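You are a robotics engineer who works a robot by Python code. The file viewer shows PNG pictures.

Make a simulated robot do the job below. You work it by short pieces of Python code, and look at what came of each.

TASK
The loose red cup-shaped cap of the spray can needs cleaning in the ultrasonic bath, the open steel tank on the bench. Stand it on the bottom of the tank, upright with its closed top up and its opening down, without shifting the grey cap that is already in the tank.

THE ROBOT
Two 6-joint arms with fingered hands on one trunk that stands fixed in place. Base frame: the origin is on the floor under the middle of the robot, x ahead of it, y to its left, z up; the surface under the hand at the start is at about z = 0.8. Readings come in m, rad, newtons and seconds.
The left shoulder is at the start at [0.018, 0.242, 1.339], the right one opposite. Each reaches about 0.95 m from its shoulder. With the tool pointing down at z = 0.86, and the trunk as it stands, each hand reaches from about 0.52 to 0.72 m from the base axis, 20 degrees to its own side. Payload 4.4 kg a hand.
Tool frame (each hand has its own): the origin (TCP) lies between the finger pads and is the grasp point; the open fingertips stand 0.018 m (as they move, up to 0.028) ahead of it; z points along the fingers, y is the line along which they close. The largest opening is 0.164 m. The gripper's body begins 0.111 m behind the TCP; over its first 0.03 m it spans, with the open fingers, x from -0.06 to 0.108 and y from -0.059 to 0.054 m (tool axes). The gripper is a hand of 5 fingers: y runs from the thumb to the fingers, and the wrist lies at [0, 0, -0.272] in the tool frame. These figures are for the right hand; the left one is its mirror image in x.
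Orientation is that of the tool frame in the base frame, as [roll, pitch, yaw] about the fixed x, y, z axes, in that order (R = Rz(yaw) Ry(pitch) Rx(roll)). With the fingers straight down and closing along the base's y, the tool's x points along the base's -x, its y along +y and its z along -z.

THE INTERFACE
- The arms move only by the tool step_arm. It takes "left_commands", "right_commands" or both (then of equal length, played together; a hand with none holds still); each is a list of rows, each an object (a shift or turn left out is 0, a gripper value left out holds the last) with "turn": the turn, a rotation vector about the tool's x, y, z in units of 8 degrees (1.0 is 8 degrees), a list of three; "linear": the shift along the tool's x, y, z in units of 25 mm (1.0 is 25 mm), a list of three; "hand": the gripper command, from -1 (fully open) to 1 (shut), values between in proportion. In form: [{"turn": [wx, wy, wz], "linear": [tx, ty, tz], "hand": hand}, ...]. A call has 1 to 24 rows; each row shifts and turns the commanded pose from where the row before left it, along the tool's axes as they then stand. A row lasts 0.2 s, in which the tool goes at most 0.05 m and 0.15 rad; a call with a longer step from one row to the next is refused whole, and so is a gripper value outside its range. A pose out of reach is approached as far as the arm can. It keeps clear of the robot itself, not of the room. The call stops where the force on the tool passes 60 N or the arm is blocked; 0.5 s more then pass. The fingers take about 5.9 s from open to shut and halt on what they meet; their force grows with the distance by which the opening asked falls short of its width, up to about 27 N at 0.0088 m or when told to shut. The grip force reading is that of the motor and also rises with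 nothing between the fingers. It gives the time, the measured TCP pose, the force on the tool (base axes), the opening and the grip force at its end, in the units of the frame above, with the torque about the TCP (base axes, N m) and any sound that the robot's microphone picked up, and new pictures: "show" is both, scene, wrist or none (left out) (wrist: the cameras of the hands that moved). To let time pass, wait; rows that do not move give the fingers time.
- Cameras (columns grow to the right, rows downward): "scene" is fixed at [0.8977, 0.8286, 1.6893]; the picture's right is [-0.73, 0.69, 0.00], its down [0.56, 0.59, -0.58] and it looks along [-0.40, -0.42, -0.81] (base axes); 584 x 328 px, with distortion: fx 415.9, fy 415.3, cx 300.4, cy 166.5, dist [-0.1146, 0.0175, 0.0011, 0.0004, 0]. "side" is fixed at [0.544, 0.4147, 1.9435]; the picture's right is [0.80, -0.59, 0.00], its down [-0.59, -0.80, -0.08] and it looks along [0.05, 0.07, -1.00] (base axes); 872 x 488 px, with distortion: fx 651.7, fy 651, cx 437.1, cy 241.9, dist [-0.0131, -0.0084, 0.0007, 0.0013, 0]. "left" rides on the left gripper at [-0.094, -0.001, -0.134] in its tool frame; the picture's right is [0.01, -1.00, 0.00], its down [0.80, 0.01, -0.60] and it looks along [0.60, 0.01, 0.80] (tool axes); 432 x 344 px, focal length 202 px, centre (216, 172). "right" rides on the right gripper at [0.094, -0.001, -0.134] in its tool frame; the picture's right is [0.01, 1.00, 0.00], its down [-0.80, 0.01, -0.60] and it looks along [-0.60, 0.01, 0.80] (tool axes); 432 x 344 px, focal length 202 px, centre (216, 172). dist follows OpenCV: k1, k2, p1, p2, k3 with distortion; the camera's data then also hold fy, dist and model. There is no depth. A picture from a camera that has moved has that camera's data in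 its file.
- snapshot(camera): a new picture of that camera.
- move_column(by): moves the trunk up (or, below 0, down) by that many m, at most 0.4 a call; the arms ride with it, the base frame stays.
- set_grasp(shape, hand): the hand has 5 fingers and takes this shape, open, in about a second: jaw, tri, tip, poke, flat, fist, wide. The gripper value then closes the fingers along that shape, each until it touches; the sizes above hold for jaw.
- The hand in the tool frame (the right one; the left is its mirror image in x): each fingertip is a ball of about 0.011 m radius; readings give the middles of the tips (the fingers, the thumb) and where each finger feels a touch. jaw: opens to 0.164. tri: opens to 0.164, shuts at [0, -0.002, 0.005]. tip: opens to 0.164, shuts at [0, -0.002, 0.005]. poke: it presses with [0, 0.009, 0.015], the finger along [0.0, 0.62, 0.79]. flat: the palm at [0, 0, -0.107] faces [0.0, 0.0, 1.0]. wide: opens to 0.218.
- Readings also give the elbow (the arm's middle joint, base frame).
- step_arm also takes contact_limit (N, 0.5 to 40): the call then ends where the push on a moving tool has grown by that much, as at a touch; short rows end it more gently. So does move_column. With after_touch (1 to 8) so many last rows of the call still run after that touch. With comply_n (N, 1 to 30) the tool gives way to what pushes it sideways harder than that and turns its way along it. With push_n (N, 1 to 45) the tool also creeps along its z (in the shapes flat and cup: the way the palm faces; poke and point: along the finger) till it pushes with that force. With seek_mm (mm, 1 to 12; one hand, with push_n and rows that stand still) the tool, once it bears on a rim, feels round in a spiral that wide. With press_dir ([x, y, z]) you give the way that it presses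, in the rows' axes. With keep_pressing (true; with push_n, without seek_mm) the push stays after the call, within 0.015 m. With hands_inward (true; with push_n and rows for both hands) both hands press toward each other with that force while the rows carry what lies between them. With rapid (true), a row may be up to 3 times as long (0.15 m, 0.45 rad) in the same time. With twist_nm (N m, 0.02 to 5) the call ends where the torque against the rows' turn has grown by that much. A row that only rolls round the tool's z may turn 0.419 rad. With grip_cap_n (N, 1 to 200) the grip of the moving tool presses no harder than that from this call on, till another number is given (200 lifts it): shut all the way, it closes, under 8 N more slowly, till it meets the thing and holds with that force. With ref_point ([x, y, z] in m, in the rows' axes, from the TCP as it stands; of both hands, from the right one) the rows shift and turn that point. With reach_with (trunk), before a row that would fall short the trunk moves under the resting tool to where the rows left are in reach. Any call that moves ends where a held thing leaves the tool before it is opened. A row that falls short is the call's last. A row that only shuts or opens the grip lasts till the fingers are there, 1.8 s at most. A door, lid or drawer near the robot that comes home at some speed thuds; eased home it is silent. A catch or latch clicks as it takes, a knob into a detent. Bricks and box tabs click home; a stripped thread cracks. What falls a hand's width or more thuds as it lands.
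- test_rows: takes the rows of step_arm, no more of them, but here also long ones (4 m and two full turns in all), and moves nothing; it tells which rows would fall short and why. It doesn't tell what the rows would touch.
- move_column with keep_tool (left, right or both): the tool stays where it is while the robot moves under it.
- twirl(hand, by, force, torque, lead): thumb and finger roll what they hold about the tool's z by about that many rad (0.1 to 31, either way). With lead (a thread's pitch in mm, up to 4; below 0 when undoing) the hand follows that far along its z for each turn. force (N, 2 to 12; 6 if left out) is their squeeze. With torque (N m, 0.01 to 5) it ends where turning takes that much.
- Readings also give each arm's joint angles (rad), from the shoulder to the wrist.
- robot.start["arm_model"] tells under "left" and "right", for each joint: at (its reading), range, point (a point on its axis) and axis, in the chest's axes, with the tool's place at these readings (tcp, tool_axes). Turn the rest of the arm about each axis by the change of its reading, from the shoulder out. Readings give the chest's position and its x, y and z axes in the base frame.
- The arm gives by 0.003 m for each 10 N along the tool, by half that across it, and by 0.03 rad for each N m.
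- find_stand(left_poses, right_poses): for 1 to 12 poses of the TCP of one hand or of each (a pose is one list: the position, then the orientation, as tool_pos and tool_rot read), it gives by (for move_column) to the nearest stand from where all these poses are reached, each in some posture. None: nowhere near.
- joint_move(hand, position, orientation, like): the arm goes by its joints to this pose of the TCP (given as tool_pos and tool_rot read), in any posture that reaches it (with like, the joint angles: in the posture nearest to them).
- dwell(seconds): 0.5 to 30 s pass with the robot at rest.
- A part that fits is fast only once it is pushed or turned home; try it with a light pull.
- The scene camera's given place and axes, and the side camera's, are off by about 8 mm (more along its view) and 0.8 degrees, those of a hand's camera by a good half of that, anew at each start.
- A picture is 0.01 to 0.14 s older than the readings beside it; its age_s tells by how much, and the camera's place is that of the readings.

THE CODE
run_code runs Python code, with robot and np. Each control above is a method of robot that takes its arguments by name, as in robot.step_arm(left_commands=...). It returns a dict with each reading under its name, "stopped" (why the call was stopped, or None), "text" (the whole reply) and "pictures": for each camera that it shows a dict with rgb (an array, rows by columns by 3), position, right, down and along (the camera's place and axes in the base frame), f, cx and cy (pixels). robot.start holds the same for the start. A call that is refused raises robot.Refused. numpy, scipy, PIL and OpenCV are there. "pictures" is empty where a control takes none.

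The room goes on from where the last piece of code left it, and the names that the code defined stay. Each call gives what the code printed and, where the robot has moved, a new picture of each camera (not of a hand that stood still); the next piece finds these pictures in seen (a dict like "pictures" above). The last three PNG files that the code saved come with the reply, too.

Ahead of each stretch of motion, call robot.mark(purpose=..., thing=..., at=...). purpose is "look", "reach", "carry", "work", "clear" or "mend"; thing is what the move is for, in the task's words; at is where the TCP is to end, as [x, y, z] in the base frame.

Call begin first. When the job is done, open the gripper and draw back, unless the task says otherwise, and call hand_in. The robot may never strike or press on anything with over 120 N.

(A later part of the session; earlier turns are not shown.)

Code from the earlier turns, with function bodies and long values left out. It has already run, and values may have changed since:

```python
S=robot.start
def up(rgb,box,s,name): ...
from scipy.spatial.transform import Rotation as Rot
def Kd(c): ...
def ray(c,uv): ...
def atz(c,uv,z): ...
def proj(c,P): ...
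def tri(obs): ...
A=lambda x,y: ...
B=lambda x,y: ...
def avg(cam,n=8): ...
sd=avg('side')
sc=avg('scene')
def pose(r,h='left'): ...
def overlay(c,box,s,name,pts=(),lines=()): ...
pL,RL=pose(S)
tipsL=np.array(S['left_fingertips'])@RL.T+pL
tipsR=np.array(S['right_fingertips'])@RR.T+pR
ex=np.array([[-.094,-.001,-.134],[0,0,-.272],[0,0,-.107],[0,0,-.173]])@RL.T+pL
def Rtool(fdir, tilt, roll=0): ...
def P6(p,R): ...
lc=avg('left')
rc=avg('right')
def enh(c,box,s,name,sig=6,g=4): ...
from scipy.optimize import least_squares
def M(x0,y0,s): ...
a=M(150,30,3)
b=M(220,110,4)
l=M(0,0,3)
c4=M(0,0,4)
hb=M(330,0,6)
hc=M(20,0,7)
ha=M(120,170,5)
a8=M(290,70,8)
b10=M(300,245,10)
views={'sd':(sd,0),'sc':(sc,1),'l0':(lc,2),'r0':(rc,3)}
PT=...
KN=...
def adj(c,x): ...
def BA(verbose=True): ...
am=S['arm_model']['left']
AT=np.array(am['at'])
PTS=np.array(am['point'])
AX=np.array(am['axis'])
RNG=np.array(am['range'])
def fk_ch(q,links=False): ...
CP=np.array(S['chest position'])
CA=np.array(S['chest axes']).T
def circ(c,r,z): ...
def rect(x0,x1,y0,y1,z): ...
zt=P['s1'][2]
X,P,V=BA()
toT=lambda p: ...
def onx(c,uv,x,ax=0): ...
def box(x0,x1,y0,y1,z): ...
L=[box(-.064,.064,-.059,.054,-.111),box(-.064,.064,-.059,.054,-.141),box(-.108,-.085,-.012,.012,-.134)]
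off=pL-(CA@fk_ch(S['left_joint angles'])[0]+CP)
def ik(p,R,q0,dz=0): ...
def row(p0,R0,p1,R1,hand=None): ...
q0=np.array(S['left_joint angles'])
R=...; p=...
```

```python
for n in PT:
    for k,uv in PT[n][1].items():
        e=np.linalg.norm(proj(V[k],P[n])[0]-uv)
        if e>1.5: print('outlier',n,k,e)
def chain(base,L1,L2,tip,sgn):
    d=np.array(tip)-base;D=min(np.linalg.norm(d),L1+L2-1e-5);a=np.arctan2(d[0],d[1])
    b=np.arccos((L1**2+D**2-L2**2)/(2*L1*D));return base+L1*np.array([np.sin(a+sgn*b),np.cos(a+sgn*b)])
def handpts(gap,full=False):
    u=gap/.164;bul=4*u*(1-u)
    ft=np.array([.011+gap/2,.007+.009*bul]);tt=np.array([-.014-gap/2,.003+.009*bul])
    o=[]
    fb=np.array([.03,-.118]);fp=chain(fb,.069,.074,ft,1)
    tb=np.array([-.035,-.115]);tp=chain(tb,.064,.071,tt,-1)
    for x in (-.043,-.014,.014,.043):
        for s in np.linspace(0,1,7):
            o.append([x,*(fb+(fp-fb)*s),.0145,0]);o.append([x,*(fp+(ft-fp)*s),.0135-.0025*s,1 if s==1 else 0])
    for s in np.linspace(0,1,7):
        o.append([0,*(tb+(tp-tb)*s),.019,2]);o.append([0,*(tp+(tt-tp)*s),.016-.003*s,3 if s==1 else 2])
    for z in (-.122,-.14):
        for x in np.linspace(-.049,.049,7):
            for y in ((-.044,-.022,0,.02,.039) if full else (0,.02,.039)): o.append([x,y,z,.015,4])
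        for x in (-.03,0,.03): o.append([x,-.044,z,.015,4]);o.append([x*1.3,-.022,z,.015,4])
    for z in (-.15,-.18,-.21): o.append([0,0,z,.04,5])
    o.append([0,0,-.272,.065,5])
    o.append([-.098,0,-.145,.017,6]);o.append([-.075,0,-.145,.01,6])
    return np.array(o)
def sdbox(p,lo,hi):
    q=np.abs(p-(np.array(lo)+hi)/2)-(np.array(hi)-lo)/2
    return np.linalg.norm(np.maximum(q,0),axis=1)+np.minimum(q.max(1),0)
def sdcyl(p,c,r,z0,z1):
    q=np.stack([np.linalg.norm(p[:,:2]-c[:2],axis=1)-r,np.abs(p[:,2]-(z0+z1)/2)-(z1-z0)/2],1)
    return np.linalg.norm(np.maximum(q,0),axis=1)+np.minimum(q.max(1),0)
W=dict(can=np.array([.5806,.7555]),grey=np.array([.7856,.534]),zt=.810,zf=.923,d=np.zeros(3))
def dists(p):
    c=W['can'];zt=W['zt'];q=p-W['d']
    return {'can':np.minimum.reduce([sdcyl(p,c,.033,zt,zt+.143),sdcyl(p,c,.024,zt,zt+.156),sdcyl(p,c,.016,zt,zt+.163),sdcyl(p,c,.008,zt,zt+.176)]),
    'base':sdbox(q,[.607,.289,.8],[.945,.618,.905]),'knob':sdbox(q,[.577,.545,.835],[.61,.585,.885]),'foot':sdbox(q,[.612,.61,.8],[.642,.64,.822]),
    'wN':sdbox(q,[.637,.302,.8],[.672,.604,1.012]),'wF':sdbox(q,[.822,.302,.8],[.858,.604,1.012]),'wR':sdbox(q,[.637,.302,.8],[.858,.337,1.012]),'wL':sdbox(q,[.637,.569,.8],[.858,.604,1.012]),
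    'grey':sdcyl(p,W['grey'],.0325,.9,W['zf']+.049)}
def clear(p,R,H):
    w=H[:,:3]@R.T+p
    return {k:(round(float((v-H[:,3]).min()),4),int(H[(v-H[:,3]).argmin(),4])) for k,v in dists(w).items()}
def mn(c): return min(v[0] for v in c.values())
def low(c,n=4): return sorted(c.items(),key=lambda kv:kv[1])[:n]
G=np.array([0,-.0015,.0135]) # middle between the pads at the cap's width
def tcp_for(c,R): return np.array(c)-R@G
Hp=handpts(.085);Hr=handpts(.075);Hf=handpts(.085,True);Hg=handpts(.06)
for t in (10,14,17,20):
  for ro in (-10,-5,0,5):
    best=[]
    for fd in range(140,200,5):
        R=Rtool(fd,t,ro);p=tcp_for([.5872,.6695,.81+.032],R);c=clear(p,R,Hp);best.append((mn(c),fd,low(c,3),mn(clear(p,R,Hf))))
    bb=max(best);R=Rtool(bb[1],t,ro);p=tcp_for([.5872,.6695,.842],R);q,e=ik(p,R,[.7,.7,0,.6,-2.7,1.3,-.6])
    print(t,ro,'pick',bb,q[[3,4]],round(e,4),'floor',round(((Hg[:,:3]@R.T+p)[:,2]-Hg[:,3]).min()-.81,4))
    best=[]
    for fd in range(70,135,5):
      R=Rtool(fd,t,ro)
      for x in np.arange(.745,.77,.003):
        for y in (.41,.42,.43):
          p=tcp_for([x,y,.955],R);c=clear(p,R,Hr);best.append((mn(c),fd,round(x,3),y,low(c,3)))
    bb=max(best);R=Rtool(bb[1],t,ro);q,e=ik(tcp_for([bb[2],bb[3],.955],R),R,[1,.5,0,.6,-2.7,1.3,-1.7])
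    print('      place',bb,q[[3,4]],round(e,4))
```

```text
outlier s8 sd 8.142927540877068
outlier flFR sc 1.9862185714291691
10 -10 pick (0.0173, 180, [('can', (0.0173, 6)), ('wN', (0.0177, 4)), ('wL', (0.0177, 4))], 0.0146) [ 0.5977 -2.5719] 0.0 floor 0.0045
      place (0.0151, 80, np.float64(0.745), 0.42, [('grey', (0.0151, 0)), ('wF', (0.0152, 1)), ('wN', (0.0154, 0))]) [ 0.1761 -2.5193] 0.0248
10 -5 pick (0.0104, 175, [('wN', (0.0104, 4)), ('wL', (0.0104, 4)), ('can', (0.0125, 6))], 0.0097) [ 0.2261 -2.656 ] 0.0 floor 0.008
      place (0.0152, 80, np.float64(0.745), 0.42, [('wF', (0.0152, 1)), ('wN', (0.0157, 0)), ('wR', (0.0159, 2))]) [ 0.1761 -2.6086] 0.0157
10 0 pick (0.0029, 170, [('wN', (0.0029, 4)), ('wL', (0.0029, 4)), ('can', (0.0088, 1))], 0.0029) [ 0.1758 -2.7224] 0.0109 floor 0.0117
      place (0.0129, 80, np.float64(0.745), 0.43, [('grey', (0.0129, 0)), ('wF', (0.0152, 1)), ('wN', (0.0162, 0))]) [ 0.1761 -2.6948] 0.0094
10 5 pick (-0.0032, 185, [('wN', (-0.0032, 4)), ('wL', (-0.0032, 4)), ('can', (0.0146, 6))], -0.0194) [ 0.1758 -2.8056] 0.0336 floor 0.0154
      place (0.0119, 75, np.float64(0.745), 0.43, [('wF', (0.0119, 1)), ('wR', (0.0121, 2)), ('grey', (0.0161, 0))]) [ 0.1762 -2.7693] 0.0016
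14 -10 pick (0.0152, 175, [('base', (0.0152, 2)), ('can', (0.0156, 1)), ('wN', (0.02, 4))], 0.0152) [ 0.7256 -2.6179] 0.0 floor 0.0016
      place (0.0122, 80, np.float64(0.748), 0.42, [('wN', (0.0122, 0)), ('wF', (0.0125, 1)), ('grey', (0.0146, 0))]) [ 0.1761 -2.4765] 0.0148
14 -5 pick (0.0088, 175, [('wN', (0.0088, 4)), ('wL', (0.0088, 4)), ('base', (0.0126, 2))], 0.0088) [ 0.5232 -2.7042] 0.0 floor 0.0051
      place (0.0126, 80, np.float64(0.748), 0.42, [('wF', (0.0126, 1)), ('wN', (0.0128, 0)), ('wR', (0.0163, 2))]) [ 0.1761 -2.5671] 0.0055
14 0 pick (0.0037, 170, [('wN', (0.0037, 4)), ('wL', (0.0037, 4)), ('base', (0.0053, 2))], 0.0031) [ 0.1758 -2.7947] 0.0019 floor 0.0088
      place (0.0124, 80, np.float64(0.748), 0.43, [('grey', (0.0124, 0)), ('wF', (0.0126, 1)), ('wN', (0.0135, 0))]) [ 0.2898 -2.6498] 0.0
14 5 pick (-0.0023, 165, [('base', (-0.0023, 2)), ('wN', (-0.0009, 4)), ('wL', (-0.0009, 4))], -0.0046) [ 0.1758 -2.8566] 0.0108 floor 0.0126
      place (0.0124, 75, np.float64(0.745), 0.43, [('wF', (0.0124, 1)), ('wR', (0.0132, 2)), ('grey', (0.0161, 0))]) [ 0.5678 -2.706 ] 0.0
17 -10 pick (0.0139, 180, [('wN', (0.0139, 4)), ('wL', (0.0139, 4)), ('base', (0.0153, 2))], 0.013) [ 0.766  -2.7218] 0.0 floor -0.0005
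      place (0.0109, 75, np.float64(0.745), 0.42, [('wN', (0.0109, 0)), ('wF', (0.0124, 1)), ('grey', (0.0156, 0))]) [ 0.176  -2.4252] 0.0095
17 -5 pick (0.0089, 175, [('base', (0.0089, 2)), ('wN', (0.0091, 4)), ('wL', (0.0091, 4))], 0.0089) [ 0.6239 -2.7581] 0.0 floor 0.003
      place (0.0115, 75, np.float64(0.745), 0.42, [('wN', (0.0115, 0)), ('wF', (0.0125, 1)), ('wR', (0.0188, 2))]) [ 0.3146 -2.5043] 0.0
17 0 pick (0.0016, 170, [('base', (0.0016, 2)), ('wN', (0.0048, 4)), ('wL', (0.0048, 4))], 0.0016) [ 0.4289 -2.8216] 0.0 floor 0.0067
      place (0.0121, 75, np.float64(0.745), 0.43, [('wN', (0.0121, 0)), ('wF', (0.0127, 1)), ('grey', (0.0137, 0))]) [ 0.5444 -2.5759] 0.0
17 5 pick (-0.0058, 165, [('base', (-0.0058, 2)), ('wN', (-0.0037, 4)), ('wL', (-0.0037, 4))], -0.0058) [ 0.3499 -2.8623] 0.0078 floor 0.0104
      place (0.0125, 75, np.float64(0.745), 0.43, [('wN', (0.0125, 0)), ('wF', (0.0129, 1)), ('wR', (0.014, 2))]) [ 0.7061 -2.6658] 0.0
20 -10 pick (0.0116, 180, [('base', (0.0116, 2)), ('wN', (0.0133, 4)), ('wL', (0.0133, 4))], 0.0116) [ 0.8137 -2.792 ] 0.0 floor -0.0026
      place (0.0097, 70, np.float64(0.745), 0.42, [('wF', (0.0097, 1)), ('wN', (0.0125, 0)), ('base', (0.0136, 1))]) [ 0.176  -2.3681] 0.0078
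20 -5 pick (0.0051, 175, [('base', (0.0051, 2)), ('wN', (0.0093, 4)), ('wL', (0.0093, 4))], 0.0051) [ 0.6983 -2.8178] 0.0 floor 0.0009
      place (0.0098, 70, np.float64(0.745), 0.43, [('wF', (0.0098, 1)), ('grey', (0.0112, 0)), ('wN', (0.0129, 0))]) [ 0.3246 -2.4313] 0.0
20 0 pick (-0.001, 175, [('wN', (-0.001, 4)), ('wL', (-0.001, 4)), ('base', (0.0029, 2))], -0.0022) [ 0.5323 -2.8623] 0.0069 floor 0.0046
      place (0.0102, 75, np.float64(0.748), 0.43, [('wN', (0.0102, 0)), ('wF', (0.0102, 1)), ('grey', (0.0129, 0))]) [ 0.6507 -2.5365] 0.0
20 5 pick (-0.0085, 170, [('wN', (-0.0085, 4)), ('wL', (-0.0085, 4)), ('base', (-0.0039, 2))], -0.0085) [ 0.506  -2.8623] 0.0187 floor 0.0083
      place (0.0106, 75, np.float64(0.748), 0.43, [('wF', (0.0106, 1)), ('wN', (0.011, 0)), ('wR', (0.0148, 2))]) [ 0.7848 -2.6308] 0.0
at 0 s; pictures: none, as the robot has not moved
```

```python
del PT['s8'];X,P,V=BA(False);print({k:P[k] for k in ('red','nozzle','s1','grey','rimNL','rimFR')})
def bestik(p,R):
    r=[ik(p,R,s) for s in ([.7,.7,0,.6,-2.6,1.3,-1.5],)]
    return min(r,key=lambda a:a[1])
for t in (-5,0,5,10,15):
  for ro in (5,10,15):
    best=[]
    for fd in range(-20,60,5):
        R=Rtool(fd,t,ro);p=tcp_for([.5872,.6695,.81+.03],R);c=clear(p,R,Hp);best.append((mn(c),fd,low(c,3)))
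    bb=max(best);R=Rtool(bb[1],t,ro);p=tcp_for([.5872,.6695,.84],R);q,e=ik(p,R,[.7,.7,0,.6,-2.5,1.3,-2.8])
    print(t,ro,'pick',bb,q[[3,4,6]],round(e,4),[ (b[1],b[0]) for b in best if b[1] in (20,25,30)])
    best=[]
    for fd in range(0,135,5):
      R=Rtool(fd,t,ro)
      for x in np.arange(.736,.77,.003):
        for y in (.41,.42,.43,.44):
          p=tcp_for([x,y,.953],R);c=clear(p,R,Hr);best.append((mn(c),fd,round(float(x),3),y,low(c,3)))
    bb=max(best);R=Rtool(bb[1],t,ro);q,e=ik(tcp_for([bb[2],bb[3],.955],R),R,[1,.5,0,.6,-2.7,1.3,-1.7])
    print('      place',bb,q[[3,4]],round(e,4))
```

```text
{'red': array([0.5872, 0.6694, 0.8597]), 'nozzle': array([0.5806, 0.7555, 0.9836]), 's1': array([0.4195, 0.496 , 0.8103]), 'grey': array([0.7856, 0.5339, 0.9695]), 'rimNL': array([0.6673, 0.5738, 1.0117]), 'rimFR': array([0.8268, 0.3331, 1.0117])}
-5 5 pick (0.0017, 20, [('wN', (0.0017, 4)), ('wL', (0.0017, 4)), ('can', (0.0039, 0))]) [ 0.7967 -2.6345 -3.002 ] 0.0559 [(20, 0.0017), (25, -0.0039), (30, -0.0129)]
      place (0.0087, 70, 0.736, 0.44, [('wF', (0.0087, 0)), ('grey', (0.0094, 0)), ('wR', (0.0181, 2))]) [ 0.22   -2.8623] 0.044
-5 10 pick (0.005, 15, [('can', (0.005, 0)), ('base', (0.0057, 0)), ('wN', (0.0059, 4))]) [ 0.967 -2.597 -3.002] 0.0586 [(20, 0.0019), (25, -0.0013), (30, -0.0055)]
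      place (0.011, 70, 0.736, 0.44, [('wF', (0.011, 0)), ('grey', (0.0114, 0)), ('wR', (0.0124, 2))]) [ 0.3174 -2.8623] 0.0467
-5 15 pick (0.0034, 15, [('can', (0.0034, 0)), ('base', (0.0046, 0)), ('wN', (0.011, 0))]) [ 1.0184 -2.569  -3.002 ] 0.0467 [(20, 0.0008), (25, -0.0023), (30, -0.006)]
      place (0.0099, 65, 0.736, 0.44, [('wR', (0.0099, 2)), ('wF', (0.0114, 0)), ('grey', (0.014, 1))]) [ 0.4747 -2.8623] 0.0549
0 5 pick (0.0018, 10, [('can', (0.0018, 0)), ('base', (0.0061, 0)), ('foot', (0.0104, 1))]) [ 1.0356 -2.5107 -3.002 ] 0.0967 [(20, -0.0062), (25, -0.0094), (30, -0.0127)]
      place (0.0107, 65, 0.736, 0.44, [('wF', (0.0107, 0)), ('grey', (0.0114, 0)), ('wN', (0.0167, 2))]) [ 0.1762 -2.8548] 0.0256
0 10 pick (0.0006, 5, [('base', (0.0006, 0)), ('can', (0.0014, 0)), ('wN', (0.0121, 0))]) [ 1.1689 -2.4782 -3.002 ] 0.1038 [(20, -0.0069), (25, -0.0098), (30, -0.0127)]
      place (0.0132, 65, 0.736, 0.44, [('wF', (0.0132, 0)), ('grey', (0.0132, 0)), ('wN', (0.0137, 2))]) [ 0.303  -2.8623] 0.0225
0 15 pick (-0.0016, 5, [('can', (-0.0016, 0)), ('base', (0.0001, 0)), ('wN', (0.0121, 0))]) [ 1.21   -2.4557 -3.002 ] 0.0945 [(20, -0.0073), (25, -0.0097), (30, -0.0127)]
      place (0.0123, 65, 0.739, 0.44, [('wF', (0.0123, 0)), ('wR', (0.0125, 2)), ('grey', (0.0136, 1))]) [ 0.501  -2.8623] 0.0362
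5 5 pick (-0.0088, 10, [('can', (-0.0088, 4)), ('base', (0.0076, 1)), ('foot', (0.0139, 1))]) [ 1.0481 -2.4101 -3.002 ] 0.1066 [(20, -0.0154), (25, -0.0171), (30, -0.0213)]
      place (0.0125, 70, 0.739, 0.43, [('wR', (0.0125, 2)), ('wF', (0.0146, 1)), ('grey', (0.0184, 0))]) [ 0.1761 -2.8088] 0.0122
5 10 pick (-0.0083, 5, [('can', (-0.0083, 4)), ('base', (0.0023, 1)), ('wN', (0.0163, 1))]) [ 1.1758 -2.3834 -3.002 ] 0.1152 [(20, -0.0153), (25, -0.0184), (30, -0.0205)]
      place (0.0119, 70, 0.736, 0.44, [('grey', (0.0119, 0)), ('wN', (0.0139, 2)), ('wR', (0.0167, 2))]) [ 0.3216 -2.8623] 0.0057
5 15 pick (-0.0088, 0, [('can', (-0.0088, 4)), ('base', (-0.0026, 1)), ('wN', (0.0114, 1))]) [ 1.288 -2.361 -3.002] 0.1261 [(20, -0.016), (25, -0.0175), (30, -0.0196)]
      place (0.0121, 70, 0.739, 0.44, [('wR', (0.0121, 2)), ('grey', (0.0122, 1)), ('wF', (0.0151, 1))]) [ 0.5901 -2.8623] 0.0235
10 5 pick (-0.0164, 5, [('can', (-0.0164, 4)), ('base', (0.0026, 1)), ('wN', (0.0166, 1))]) [ 1.1288 -2.316  -3.002 ] 0.1345 [(20, -0.022), (25, -0.0247), (30, -0.0295)]
      place (0.0134, 70, 0.739, 0.43, [('wN', (0.0134, 2)), ('wR', (0.0144, 2)), ('wF', (0.0149, 1))]) [ 0.3581 -2.7377] 0.0
10 10 pick (-0.0165, 5, [('can', (-0.0165, 4)), ('base', (0.0025, 1)), ('wN', (0.0165, 1))]) [ 1.1777 -2.2942 -3.002 ] 0.1272 [(20, -0.023), (25, -0.0267), (30, -0.0284)]
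      place (0.0116, 75, 0.736, 0.44, [('grey', (0.0116, 0)), ('wN', (0.0133, 0)), ('wR', (0.0159, 2))]) [ 0.5963 -2.8326] 0.0
10 15 pick (-0.0159, 0, [('can', (-0.0159, 4)), ('base', (-0.0023, 1)), ('wN', (0.0117, 1))]) [ 1.2879 -2.2777 -3.002 ] 0.1397 [(20, -0.0243), (25, -0.0253), (30, -0.0267)]
      place (0.0117, 70, 0.742, 0.44, [('grey', (0.0117, 1)), ('wN', (0.0118, 2)), ('wF', (0.0127, 1))]) [ 0.7102 -2.8623] 0.0084
15 5 pick (-0.0225, -15, [('can', (-0.0225, 4)), ('base', (-0.0142, 1)), ('wN', (0.0027, 1))]) [ 1.3807 -2.2309 -3.002 ] 0.2188 [(20, -0.0278), (25, -0.0312), (30, -0.037)]
      place (0.0126, 75, 0.745, 0.43, [('wF', (0.0126, 1)), ('wR', (0.0131, 2)), ('wN', (0.0145, 0))]) [ 0.6194 -2.6923] 0.0
15 10 pick (-0.0243, 0, [('can', (-0.0243, 4)), ('base', (-0.0017, 1)), ('wN', (0.0123, 1))]) [ 1.2389 -2.2136 -3.002 ] 0.1583 [(20, -0.0297), (25, -0.0339), (30, -0.0347)]
      place (0.0101, 70, 0.745, 0.43, [('wF', (0.0101, 1)), ('wR', (0.0112, 2)), ('wN', (0.0113, 2))]) [ 0.7487 -2.7514] 0.0
15 15 pick (-0.0234, 5, [('can', (-0.0234, 0)), ('base', (0.0029, 1)), ('wN', (0.0169, 1))]) [ 1.2242 -2.1948 -3.002 ] 0.1347 [(20, -0.0314), (25, -0.0318), (30, -0.0337)]
      place (0.0107, 75, 0.742, 0.44, [('grey', (0.0107, 1)), ('wN', (0.0111, 2)), ('wR', (0.0132, 2))]) [ 0.8521 -2.8623] 0.0028
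at 0 s; pictures: none, as the robot has not moved
```

```python
from scipy.spatial.transform import Slerp
from scipy.special import comb
hcmd=lambda g:1-2*g/.164
def ease(n):
    v=np.minimum(1,np.minimum(np.arange(1,n+1),np.arange(n,0,-1))/(max(1,n/4)+.5));return np.cumsum(v)/v.sum()
def bez(C,s):
    C=np.array(C,float);n=len(C)-1;return sum(comb(n,i)*s**i*(1-s)**(n-i)*C[i] for i in range(n+1))
def path(C,R0,R1,n):
    sl=Slerp([0,1],Rot.from_matrix([R0,R1]));return [(bez(C,s),sl(min(s,1)).as_matrix()) for s in ease(n)]
def rows(p0,R0,ps,hand=None):
    o=[]
    for p,R in ps:o.append(row(p0,R0,p,R,hand));p0,R0=p,R
    return o
T_,RO=16,-5.5
Rp=Rtool(176,T_,RO);pp=tcp_for([.5872,.6695,.842],Rp)
pre=pp+[-.025,-.005,.185]
ps=path([pL,pre+[-.04,-.02,.05],pre],RL,Rp,18)
for i,(p,R) in enumerate(ps):
    q0,e=ik(p,R,q0 if i else S['left_joint angles']);g=max(.085,.164-.0055*max(0,i-1))
    if i%3==2:print(p,q0,round(e,4),low(clear(p,R,handpts(g)),2))
ps2=path([pre,pp+[0,0,.08],pp],Rp,Rp,6)
for p,R in ps2:
    q0,e=ik(p,R,q0);print(p,q0,round(e,4),low(clear(p,R,Hp),4))
print(robot.test_rows(left_commands=rows(pL,RL,ps+ps2))['text'])
for fd in (75,80,85):
  for x in (.745,.75,.755):
    Rq=Rtool(fd,T_,RO);pq=tcp_for([x,.424,.955],Rq)
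    print(fd,x,ik(pq,Rq,q0)[0][3].round(2),low(clear(pq,Rq,Hr),4),robot.test_rows(left_commands=rows(pL,RL,[(pq+[0,0,.12],Rq),(pq,Rq)]))['text'].split('\n')[0])
```

```text
[0.4031 0.5762 1.1135] [-0.5461  2.3089  0.      1.6324 -0.8238  0.9801 -1.5613] 0.0 [('can', (0.1905, 1)), ('wN', (0.2229, 1))]
[0.4514 0.603  1.1004] [-0.7985  2.5084  0.      1.4489 -0.4988  0.8332 -1.4905] 0.0 [('wN', (0.1564, 3)), ('can', (0.1579, 1))]
[0.4944 0.6266 1.0845] [-0.9116  2.5656  0.      1.3639 -0.3797  0.7265 -1.2581] 0.0165 [('wN', (0.0958, 3)), ('wL', (0.0958, 3))]
[0.5282 0.6448 1.0666] [-0.9521  2.5656  0.      1.3623 -0.3825  0.6052 -0.9449] 0.0434 [('wN', (0.0534, 3)), ('wL', (0.0534, 3))]
[0.5516 0.6571 1.0482] [-0.981   2.5656  0.      1.3766 -0.4203  0.5082 -0.6191] 0.068 [('wN', (0.0456, 3)), ('wL', (0.0456, 3))]
[0.5592 0.661  1.0398] [-0.9915  2.5656  0.      1.3854 -0.4463  0.4736 -0.4696] 0.0782 [('wN', (0.0507, 3)), ('wL', (0.0507, 3))]
[0.564  0.6619 1.019 ] [-1.0269  2.5656  0.      1.3928 -0.3911  0.424  -0.5201] 0.0883 [('wN', (0.044, 2)), ('wL', (0.044, 2)), ('can', (0.0602, 1)), ('base', (0.1033, 3))]
[0.572  0.6635 0.979 ] [-1.0924  2.5656  0.      1.4055 -0.2486  0.3387 -0.6551] 0.1088 [('wN', (0.0305, 2)), ('wL', (0.0305, 2)), ('can', (0.0319, 1)), ('base', (0.0684, 3))]
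[0.578  0.6647 0.941 ] [-1.1509  2.5656  0.      1.4162 -0.0556  0.2738 -0.8429] 0.1293 [('wN', (0.02, 2)), ('wL', (0.02, 2)), ('can', (0.0227, 1)), ('base', (0.0419, 3))]
[0.582  0.6655 0.905 ] [-1.1519  2.5656  0.      1.47   -0.0748  0.21   -0.8245] 0.1503 [('wN', (0.0118, 4)), ('wL', (0.0118, 4)), ('can', (0.0191, 1)), ('base', (0.0296, 2))]
[0.584  0.6659 0.871 ] [-1.1519  2.5656  0.      1.5152 -0.1146  0.1612 -0.7852] 0.172 [('wN', (0.0091, 4)), ('wL', (0.0091, 4)), ('can', (0.0173, 1)), ('base', (0.0196, 2))]
[0.5842 0.666  0.8548] [-1.1519  2.5656  0.      1.5352 -0.1435  0.1412 -0.7563] 0.1827 [('wN', (0.0089, 4)), ('wL', (0.0089, 4)), ('base', (0.0112, 2)), ('can', (0.0171, 1))]
every row is in reach
left fingertips at the last pose, as now bent (base frame): [[0.49, 0.715, 0.855], [0.489, 0.687, 0.847], [0.488, 0.66, 0.84], [0.487, 0.632, 0.832], [0.677, 0.659, 0.866]]
75 0.745 1.65 [('wF', (0.0123, 1)), ('wN', (0.0131, 0)), ('grey', (0.016, 0)), ('base', (0.0201, 1))] every row is in reach
75 0.75 1.65 [('wF', (0.0073, 1)), ('grey', (0.0147, 0)), ('wN', (0.0176, 0)), ('base', (0.0201, 1))] left hand would fall short: row 2 (row 2: the arm is stretched; short by 0.008 m and 0.0 rad; the last pose is in reach with the trunk moved by -0.05 m; with reach_with the robot looks for a place from which the rows are in reach)
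75 0.755 1.65 [('wF', (0.0023, 1)), ('grey', (0.0136, 0)), ('base', (0.0201, 1)), ('wN', (0.0222, 0))] left hand would fall short: row 2 (row 2: the arm is stretched; short by 0.038 m and 0.0 rad; the last pose is in reach with the trunk moved by -0.05 m; with reach_with the robot looks for a place from which the rows are in reach)
80 0.745 1.66 [('wN', (0.0072, 0)), ('wF', (0.0158, 1)), ('grey', (0.0161, 0)), ('base', (0.0201, 1))] every row is in reach
80 0.75 1.66 [('wF', (0.0108, 1)), ('wN', (0.0119, 0)), ('grey', (0.0143, 0)), ('base', (0.0201, 1))] every row is in reach
80 0.755 1.66 [('wF', (0.0058, 1)), ('grey', (0.0129, 0)), ('wN', (0.0164, 0)), ('base', (0.0201, 1))] every row is in reach
85 0.745 1.67 [('wN', (0.001, 0)), ('grey', (0.0138, 0)), ('wR', (0.0185, 2)), ('wF', (0.0197, 1))] every row is in reach
85 0.75 1.67 [('wN', (0.006, 0)), ('grey', (0.014, 0)), ('wF', (0.0147, 1)), ('wR', (0.0185, 2))] every row is in reach
85 0.755 1.67 [('wF', (0.0097, 1)), ('wN', (0.0109, 0)), ('grey', (0.013, 0)), ('wR', (0.0185, 2))] every row is in reach
at 0 s; pictures: scene, side
```

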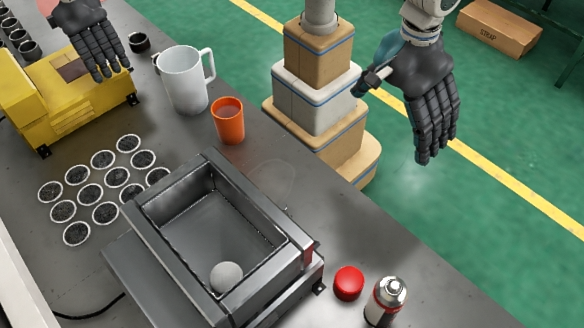

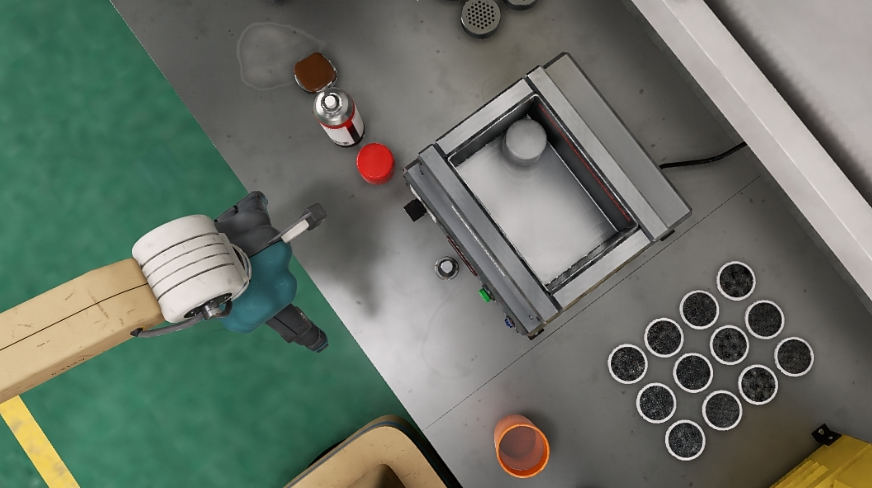

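```python
q0=[.7,.7,0,.6,-2.7,1.3,-.6]
for p,R in ([(pL,RL)]+ps+ps2)[::-1]:
    q0,e=ik(p-off,R,q0);print(p,q0,round(e,4),CA@fk_ch(q0,True)[2][3]+CP)
print(ik(pL-off,RL,S['left_joint angles']))
r=robot.test_rows(left_commands=rows(pL,RL,ps));print({k:v for k,v in r.items() if k!='pictures'})
```

```text
[0.5842 0.666  0.8548] [ 0.6574  0.7446  0.      0.6948 -2.724   1.3118 -0.3927] 0.0 [0.2529 0.4553 1.1631]
[0.584  0.6659 0.871 ] [ 0.646   0.7622  0.      0.7544 -2.7113  1.3608 -0.3811] 0.0 [0.2484 0.4608 1.1644]
[0.582  0.6655 0.905 ] [ 0.6286  0.801   0.      0.8645 -2.6812  1.4553 -0.3588] 0.0 [0.2403 0.4721 1.1692]
[0.578  0.6647 0.941 ] [ 0.6178  0.8448  0.      0.965  -2.6447  1.5465 -0.3368] 0.0 [0.2331 0.4837 1.1769]
[0.572  0.6635 0.979 ] [ 0.6132  0.8941  0.      1.0569 -2.6011  1.6349 -0.314 ] 0.0 [0.2266 0.4958 1.1877]
[0.564  0.6619 1.019 ] [ 0.6152  0.9492  0.      1.1402 -2.55    1.7205 -0.2904] 0.0 [0.2206 0.508  1.2017]
[0.5592 0.661  1.0398] [ 0.6189  0.9788  0.      1.1785 -2.5217  1.7623 -0.2783] 0.0 [0.2178 0.5142 1.2099]
[0.558  0.6604 1.0412] [ 0.6154  0.9845  0.      1.1849 -2.5105  1.7648 -0.2967] 0.0 [0.2163 0.5155 1.2106]
[0.5556 0.6592 1.044 ] [ 0.6082  0.9959  0.      1.1977 -2.4879  1.7697 -0.3333] 0.0 [0.2132 0.5183 1.2123]
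[0.5516 0.6571 1.0482] [ 0.5969  1.0134  0.      1.2173 -2.4532  1.7772 -0.3874] 0.0 [0.2084 0.5225 1.2148]
[0.5458 0.6541 1.0536] [ 0.5808  1.0375  0.      1.2438 -2.4055  1.7871 -0.458 ] 0.0 [0.2018 0.528  1.2184]
[0.5375 0.6498 1.0602] [ 0.5591  1.069   0.      1.2779 -2.3437  1.7991 -0.5438] 0.0 [0.1929 0.535  1.2233]
[0.5282 0.6448 1.0666] [ 0.5352  1.1021  0.      1.313  -2.2793  1.8102 -0.6268] 0.0 [0.1835 0.542  1.2287]
[0.518  0.6393 1.0728] [ 0.509   1.1372  0.      1.3496 -2.2122  1.8197 -0.7069] 0.0 [0.1735 0.549  1.2348]
[0.5067 0.6332 1.0787] [ 0.48    1.1747  0.      1.3877 -2.1424  1.8267 -0.7842] 0.0 [0.1627 0.556  1.2418]
[0.4944 0.6266 1.0845] [ 0.4478  1.2152  0.      1.4275 -2.0694  1.8304 -0.8587] 0.0 [0.1512 0.5629 1.2498]
[0.4811 0.6193 1.09  ] [ 0.4116  1.2594  0.      1.4695 -1.993   1.8292 -0.9308] 0.0 [0.1389 0.5697 1.2593]
[0.4667 0.6114 1.0953] [ 0.3706  1.3086  0.      1.5136 -1.9128  1.8215 -1.0009] 0.0 [0.1257 0.5763 1.2706]
[0.4514 0.603  1.1004] [ 0.3234  1.3647  0.      1.56   -1.8278  1.8047 -1.0697] 0.0 [0.1115 0.5825 1.2846]
[0.435  0.5939 1.1053] [ 0.2677  1.4305  0.      1.6089 -1.7369  1.7751 -1.1387] 0.0 [0.0964 0.5882 1.3024]
[0.4177 0.5843 1.1099] [ 0.1991  1.5118  0.      1.6601 -1.6369  1.7262 -1.2103] 0.0 [0.0803 0.5926 1.3259]
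[0.4031 0.5762 1.1135] [ 0.1281  1.5961  0.      1.7024 -1.5452  1.664  -1.2728] 0.0 [0.067  0.5943 1.3519]
[0.3917 0.5699 1.1161] [ 0.0555  1.6821  0.      1.7343 -1.4611  1.5915 -1.3271] 0.0 [0.0572 0.5931 1.3794]
[0.3839 0.5655 1.1178] [-0.016   1.7663  0.      1.7548 -1.3849  1.5143 -1.3726] 0.0 [0.0516 0.5893 1.4066]
[0.3799 0.5633 1.1186] [-0.0747  1.8345  0.      1.7638 -1.3254  1.4484 -1.4047] 0.0 [0.05   0.5843 1.4284]
(array([-0.2479,  2.0264,  0.    ,  1.7524, -1.1538,  1.2542, -1.474 ]), np.float64(9.191108653859162e-11))
{'stopped': None, 'text': 'every row is in reach\nleft fingertips at the last pose, as now bent (base frame): [[0.464, 0.71, 1.04], [0.463, 0.682, 1.032], [0.462, 0.655, 1.025], [0.461, 0.627, 1.017], [0.651, 0.655, 1.051]]', 'every row is in reach': '', 'left fingertips at the last pose, as now bent (base frame)': [[0.464, 0.71, 1.04], [0.463, 0.682, 1.032], [0.462, 0.655, 1.025], [0.461, 0.627, 1.017], [0.651, 0.655, 1.051]]}
at 0 s; pictures: scene, side
```

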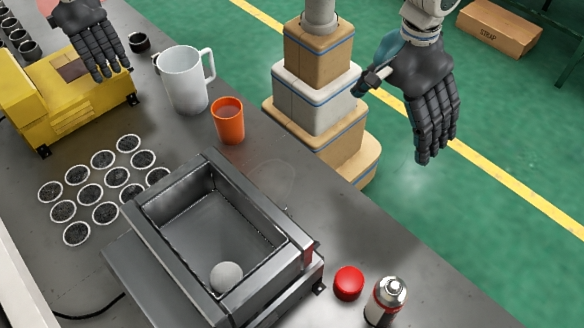

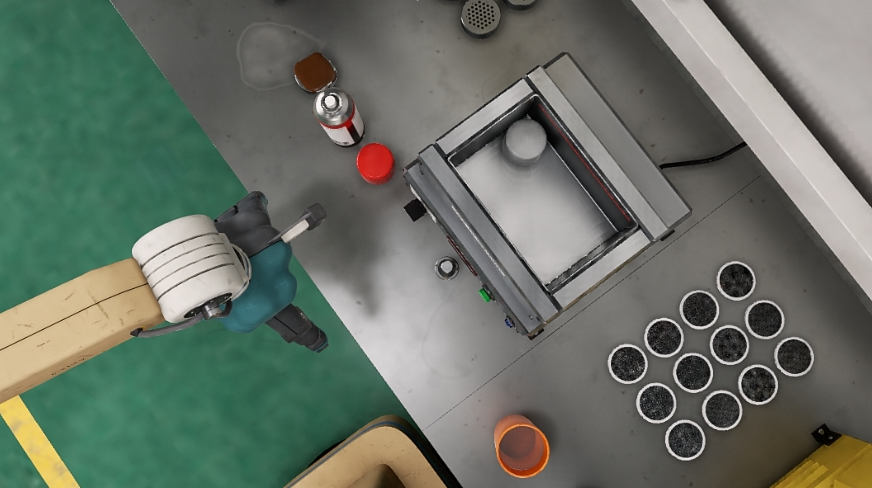

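```python
robot.mark(purpose='reach',thing='red cap of the spray can',at=[float(v) for v in pp])
r=robot.step_arm(left_commands=rows(pL,RL,ps,hcmd(.085)))
print(r['text'])
p1,R1=pose(r);print(p1-pre,np.degrees(Rot.from_matrix(R1@Rp.T).as_rotvec()))
r1=r;l1=avg('left');sd1=avg('side');sc1=avg('scene')
tips1=np.array(r['left_fingertips'])@R1.T+p1
def layout():
    zt=W['zt'];d=W['d']
    return [circ(P['red'],.031,P['red'][2]),circ(P['red'],.0315,zt),circ(W['can'],.032,zt),circ(W['can'],.032,zt+.14),circ(W['grey'],.031,P['grey'][2]),
    rect(.667,.827,.332,.574,1.011)+d,rect(.672,.822,.337,.569,W['zf'])+d*[1,1,0],rect(.637,.858,.302,.604,1.011)+d,rect(.608,.945,.289,.617,.90)+d]
overlay(adj(l1,X[2]),(0,0,432,344),3,'a.png',[tips1,[P[k] for k in P if k[0]=='s' or k in('nozzle','outNL','baseNL','rimNL')]],layout()[:4])
overlay(adj(sd1,X[0]),(230,30,560,300),4,'b.png',[tips1]);overlay(adj(sc1,X[1]),(230,60,510,328),4,'c.png',[tips1])
```

```text
t: 4.7
left_tool_pos: [0.5538, 0.6612, 1.0447]
left_tool_rot: [-3.038, 0.281, -1.616]
left_wrist_force: [0.8, -0.1, 0.9]
left_torque: [0.0, 0.02, 0.02]
left_finger_gap: 0.0848
left_grasp_force: 0.1
left_shape: jaw
left_fingertips: [[-0.0427, 0.0524, 0.0073], [-0.0135, 0.0533, 0.0075], [0.0141, 0.0526, 0.0067], [0.0439, 0.0525, 0.007], [0.0003, -0.0556, 0.004]]
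left_joint angles: [0.583, 1.007, 0.0, 1.236, -2.485, 1.766, -0.253]
left_elbow: [0.2049, 0.5222, 1.2109]
right_tool_pos: [0.6615, -0.2406, 0.9596]
right_tool_rot: [-3.138, -0.004, 3.141]
right_wrist_force: [0.3, 0.2, 1.1]
right_torque: [-0.02, -0.01, 0.01]
right_finger_gap: 0.1639
right_grasp_force: 0.1
right_shape: jaw
right_fingertips: [[0.0426, 0.0929, 0.0076], [0.0136, 0.093, 0.0071], [-0.013, 0.0929, 0.0071], [-0.0435, 0.0928, 0.0071], [0.0005, -0.0951, 0.004]]
right_joint angles: [0.92, 0.248, 0.0, 1.009, 0.283, -1.895, -1.435]
right_elbow: [0.3376, -0.2799, 1.1624]
left joints allow a turn about the tool's z of: [2.618, -3.142]
trunk travel left (down, up): [-0.591, 0.151]
chest position: [0.0106, 0.0045, 1.3393]
chest axes: [[0.9999, 0.0, -0.0123], [0.0, 1.0, -0.0026], [0.0123, 0.0026, 0.9999]]
[-0.0054  0.0002  0.0049] [ 0.1665 -0.2144 -0.2236]
at 5 s; pictures: scene, left, side, a.png, b.png, c.png
```

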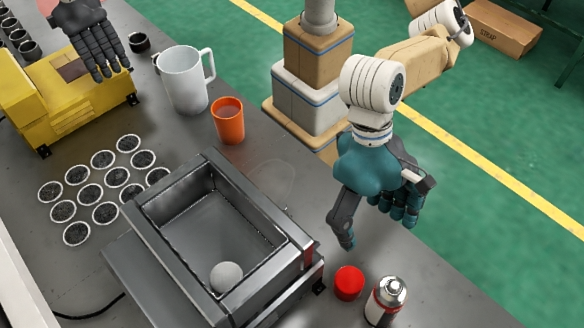

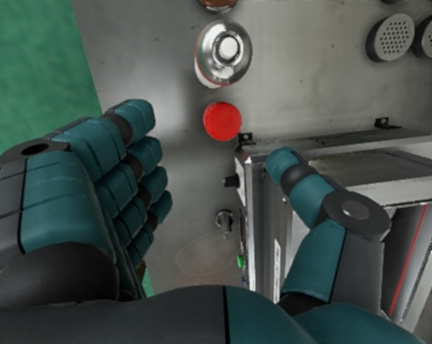

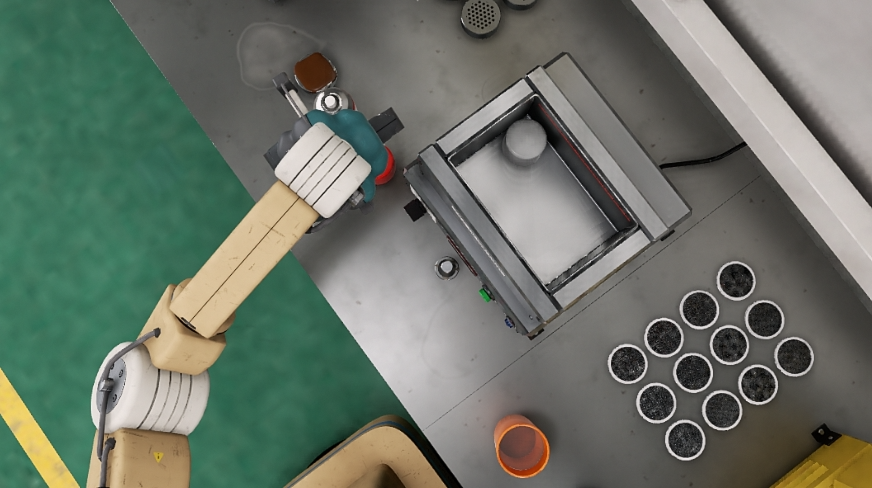

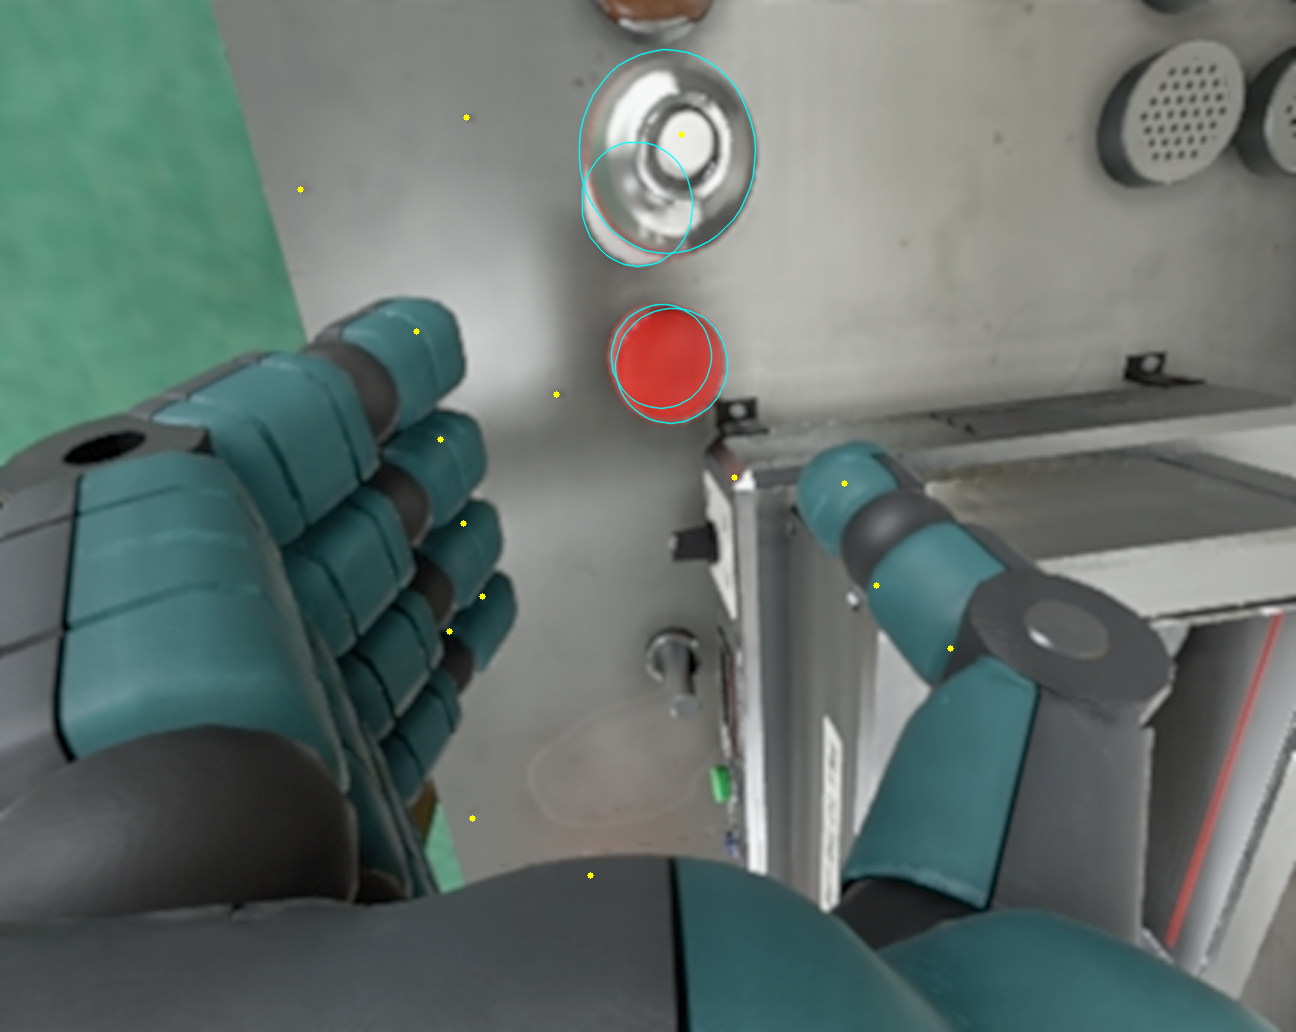

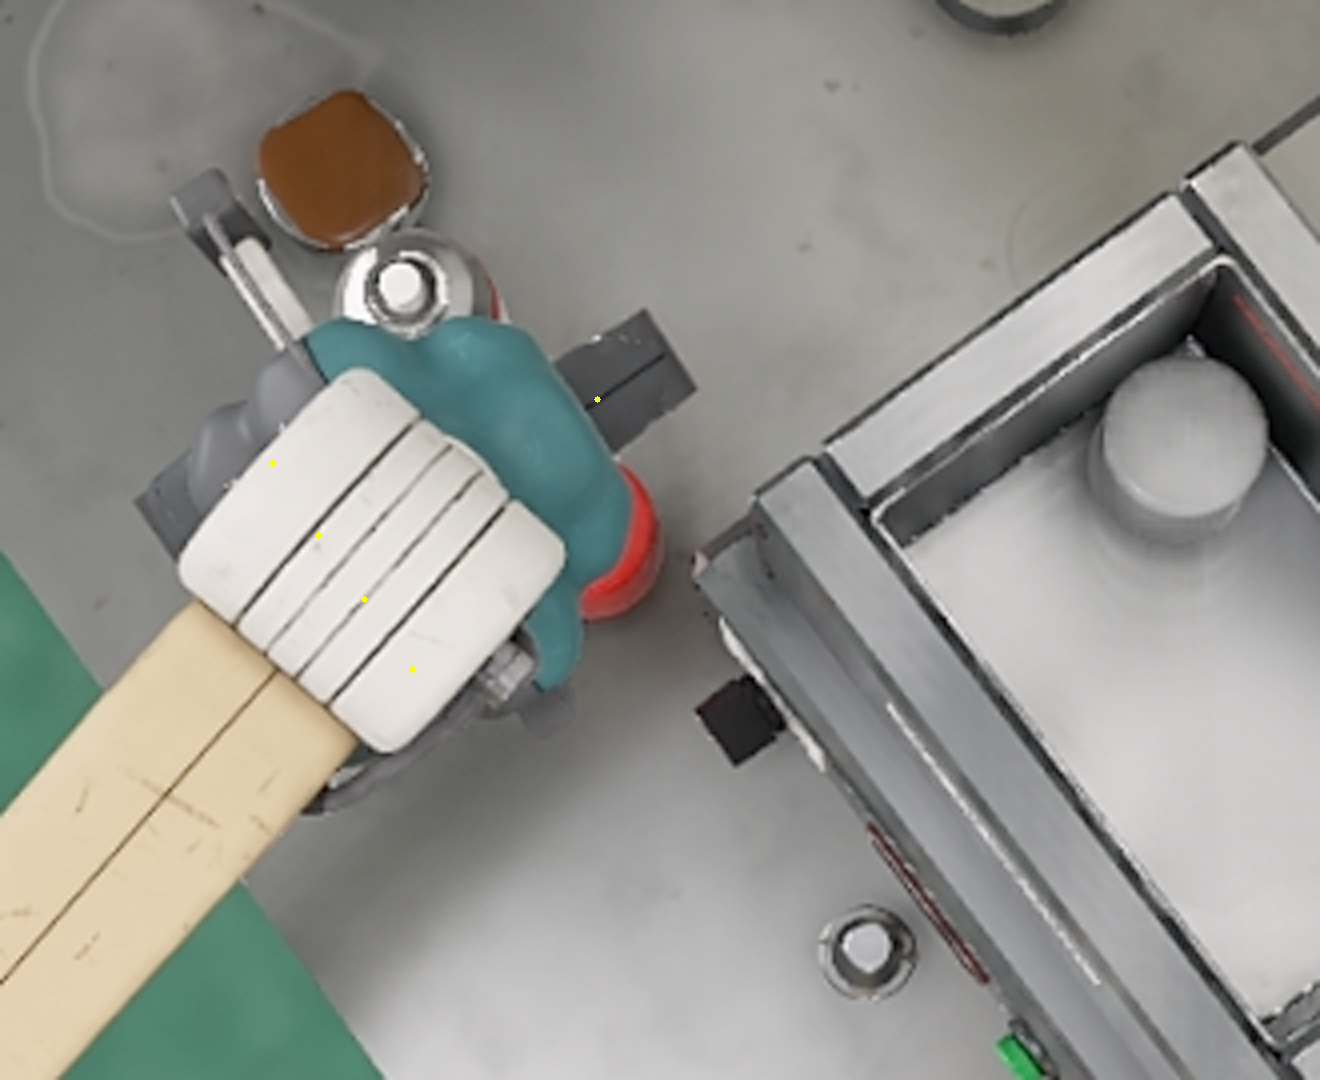

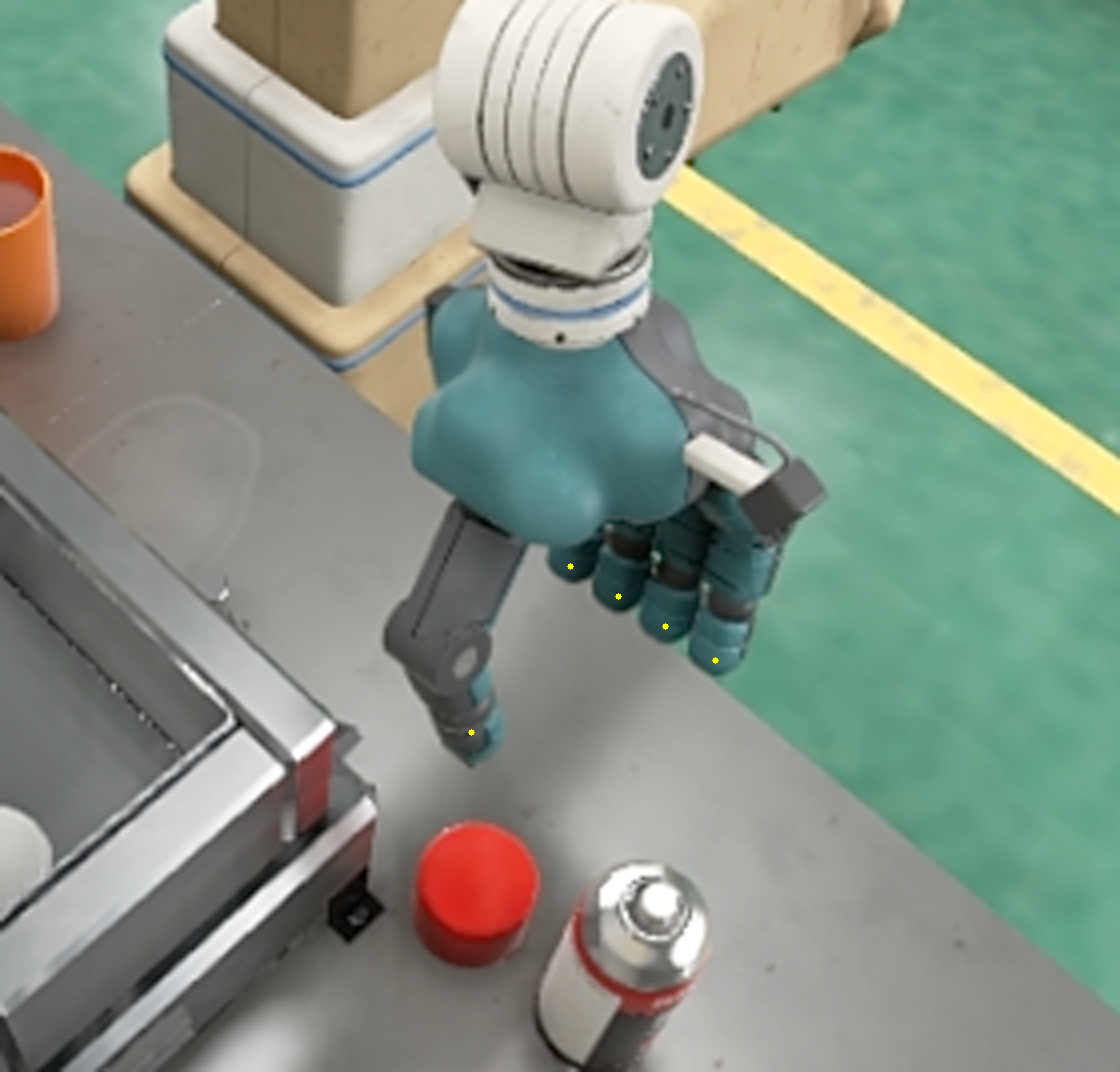

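```python
def chest(r): return np.array(r['chest position']),np.array(r['chest axes']).T
cp,ca=chest(r1);print('fk',ca@fk_ch(r1['left_joint angles'])[0]+cp,p1)
views['l1']=(l1,2)
s4=M(230,30,4);c1=M(230,60,4)
PT['red'][1]['l1']=l(671,366);PT['nozzle'][1]['l1']=l(688,143)
KN+=[('sc',tips1[0],c1(715,650)),('sc',tips1[1],c1(663,618)),('sc',tips1[2],c1(617,587)),('sc',tips1[3],c1(572,558)),('sc',tips1[4],c1(473,732))]
enh(l1,(0,0,432,344),3,'a.png',g=5)
enh(sd,(200,0,620,220),3,'b.png')
overlay(sd,(440,0,560,60),10,'c.png')
L1=adj(l1,X[2]);pL0,RL0=pL,RL;pL,RL=p1,R1
print('PIP',onx(L1,l(105,447),-.056),'DIP',onx(L1,l(355,385),-.045),'thIP',onx(L1,l(1067,630),-.016),toT(tri([(L1,l(1067,630)),(V['sc'],c1(465,660))])[0]),'thDIP',onx(L1,l(895,535),-.003))
pL,RL=pL0,RL0
```

```text
fk [0.5471 0.6592 1.0512] [0.5538 0.6612 1.0447]
PIP [-0.056   0.0642 -0.069 ] DIP [-0.045   0.0527 -0.0275] thIP [-0.016  -0.0719 -0.0648] [-0.0154 -0.0726 -0.064 ] thDIP [-0.003  -0.0599 -0.0229]
at 5 s; pictures: a.png, b.png, c.png
```

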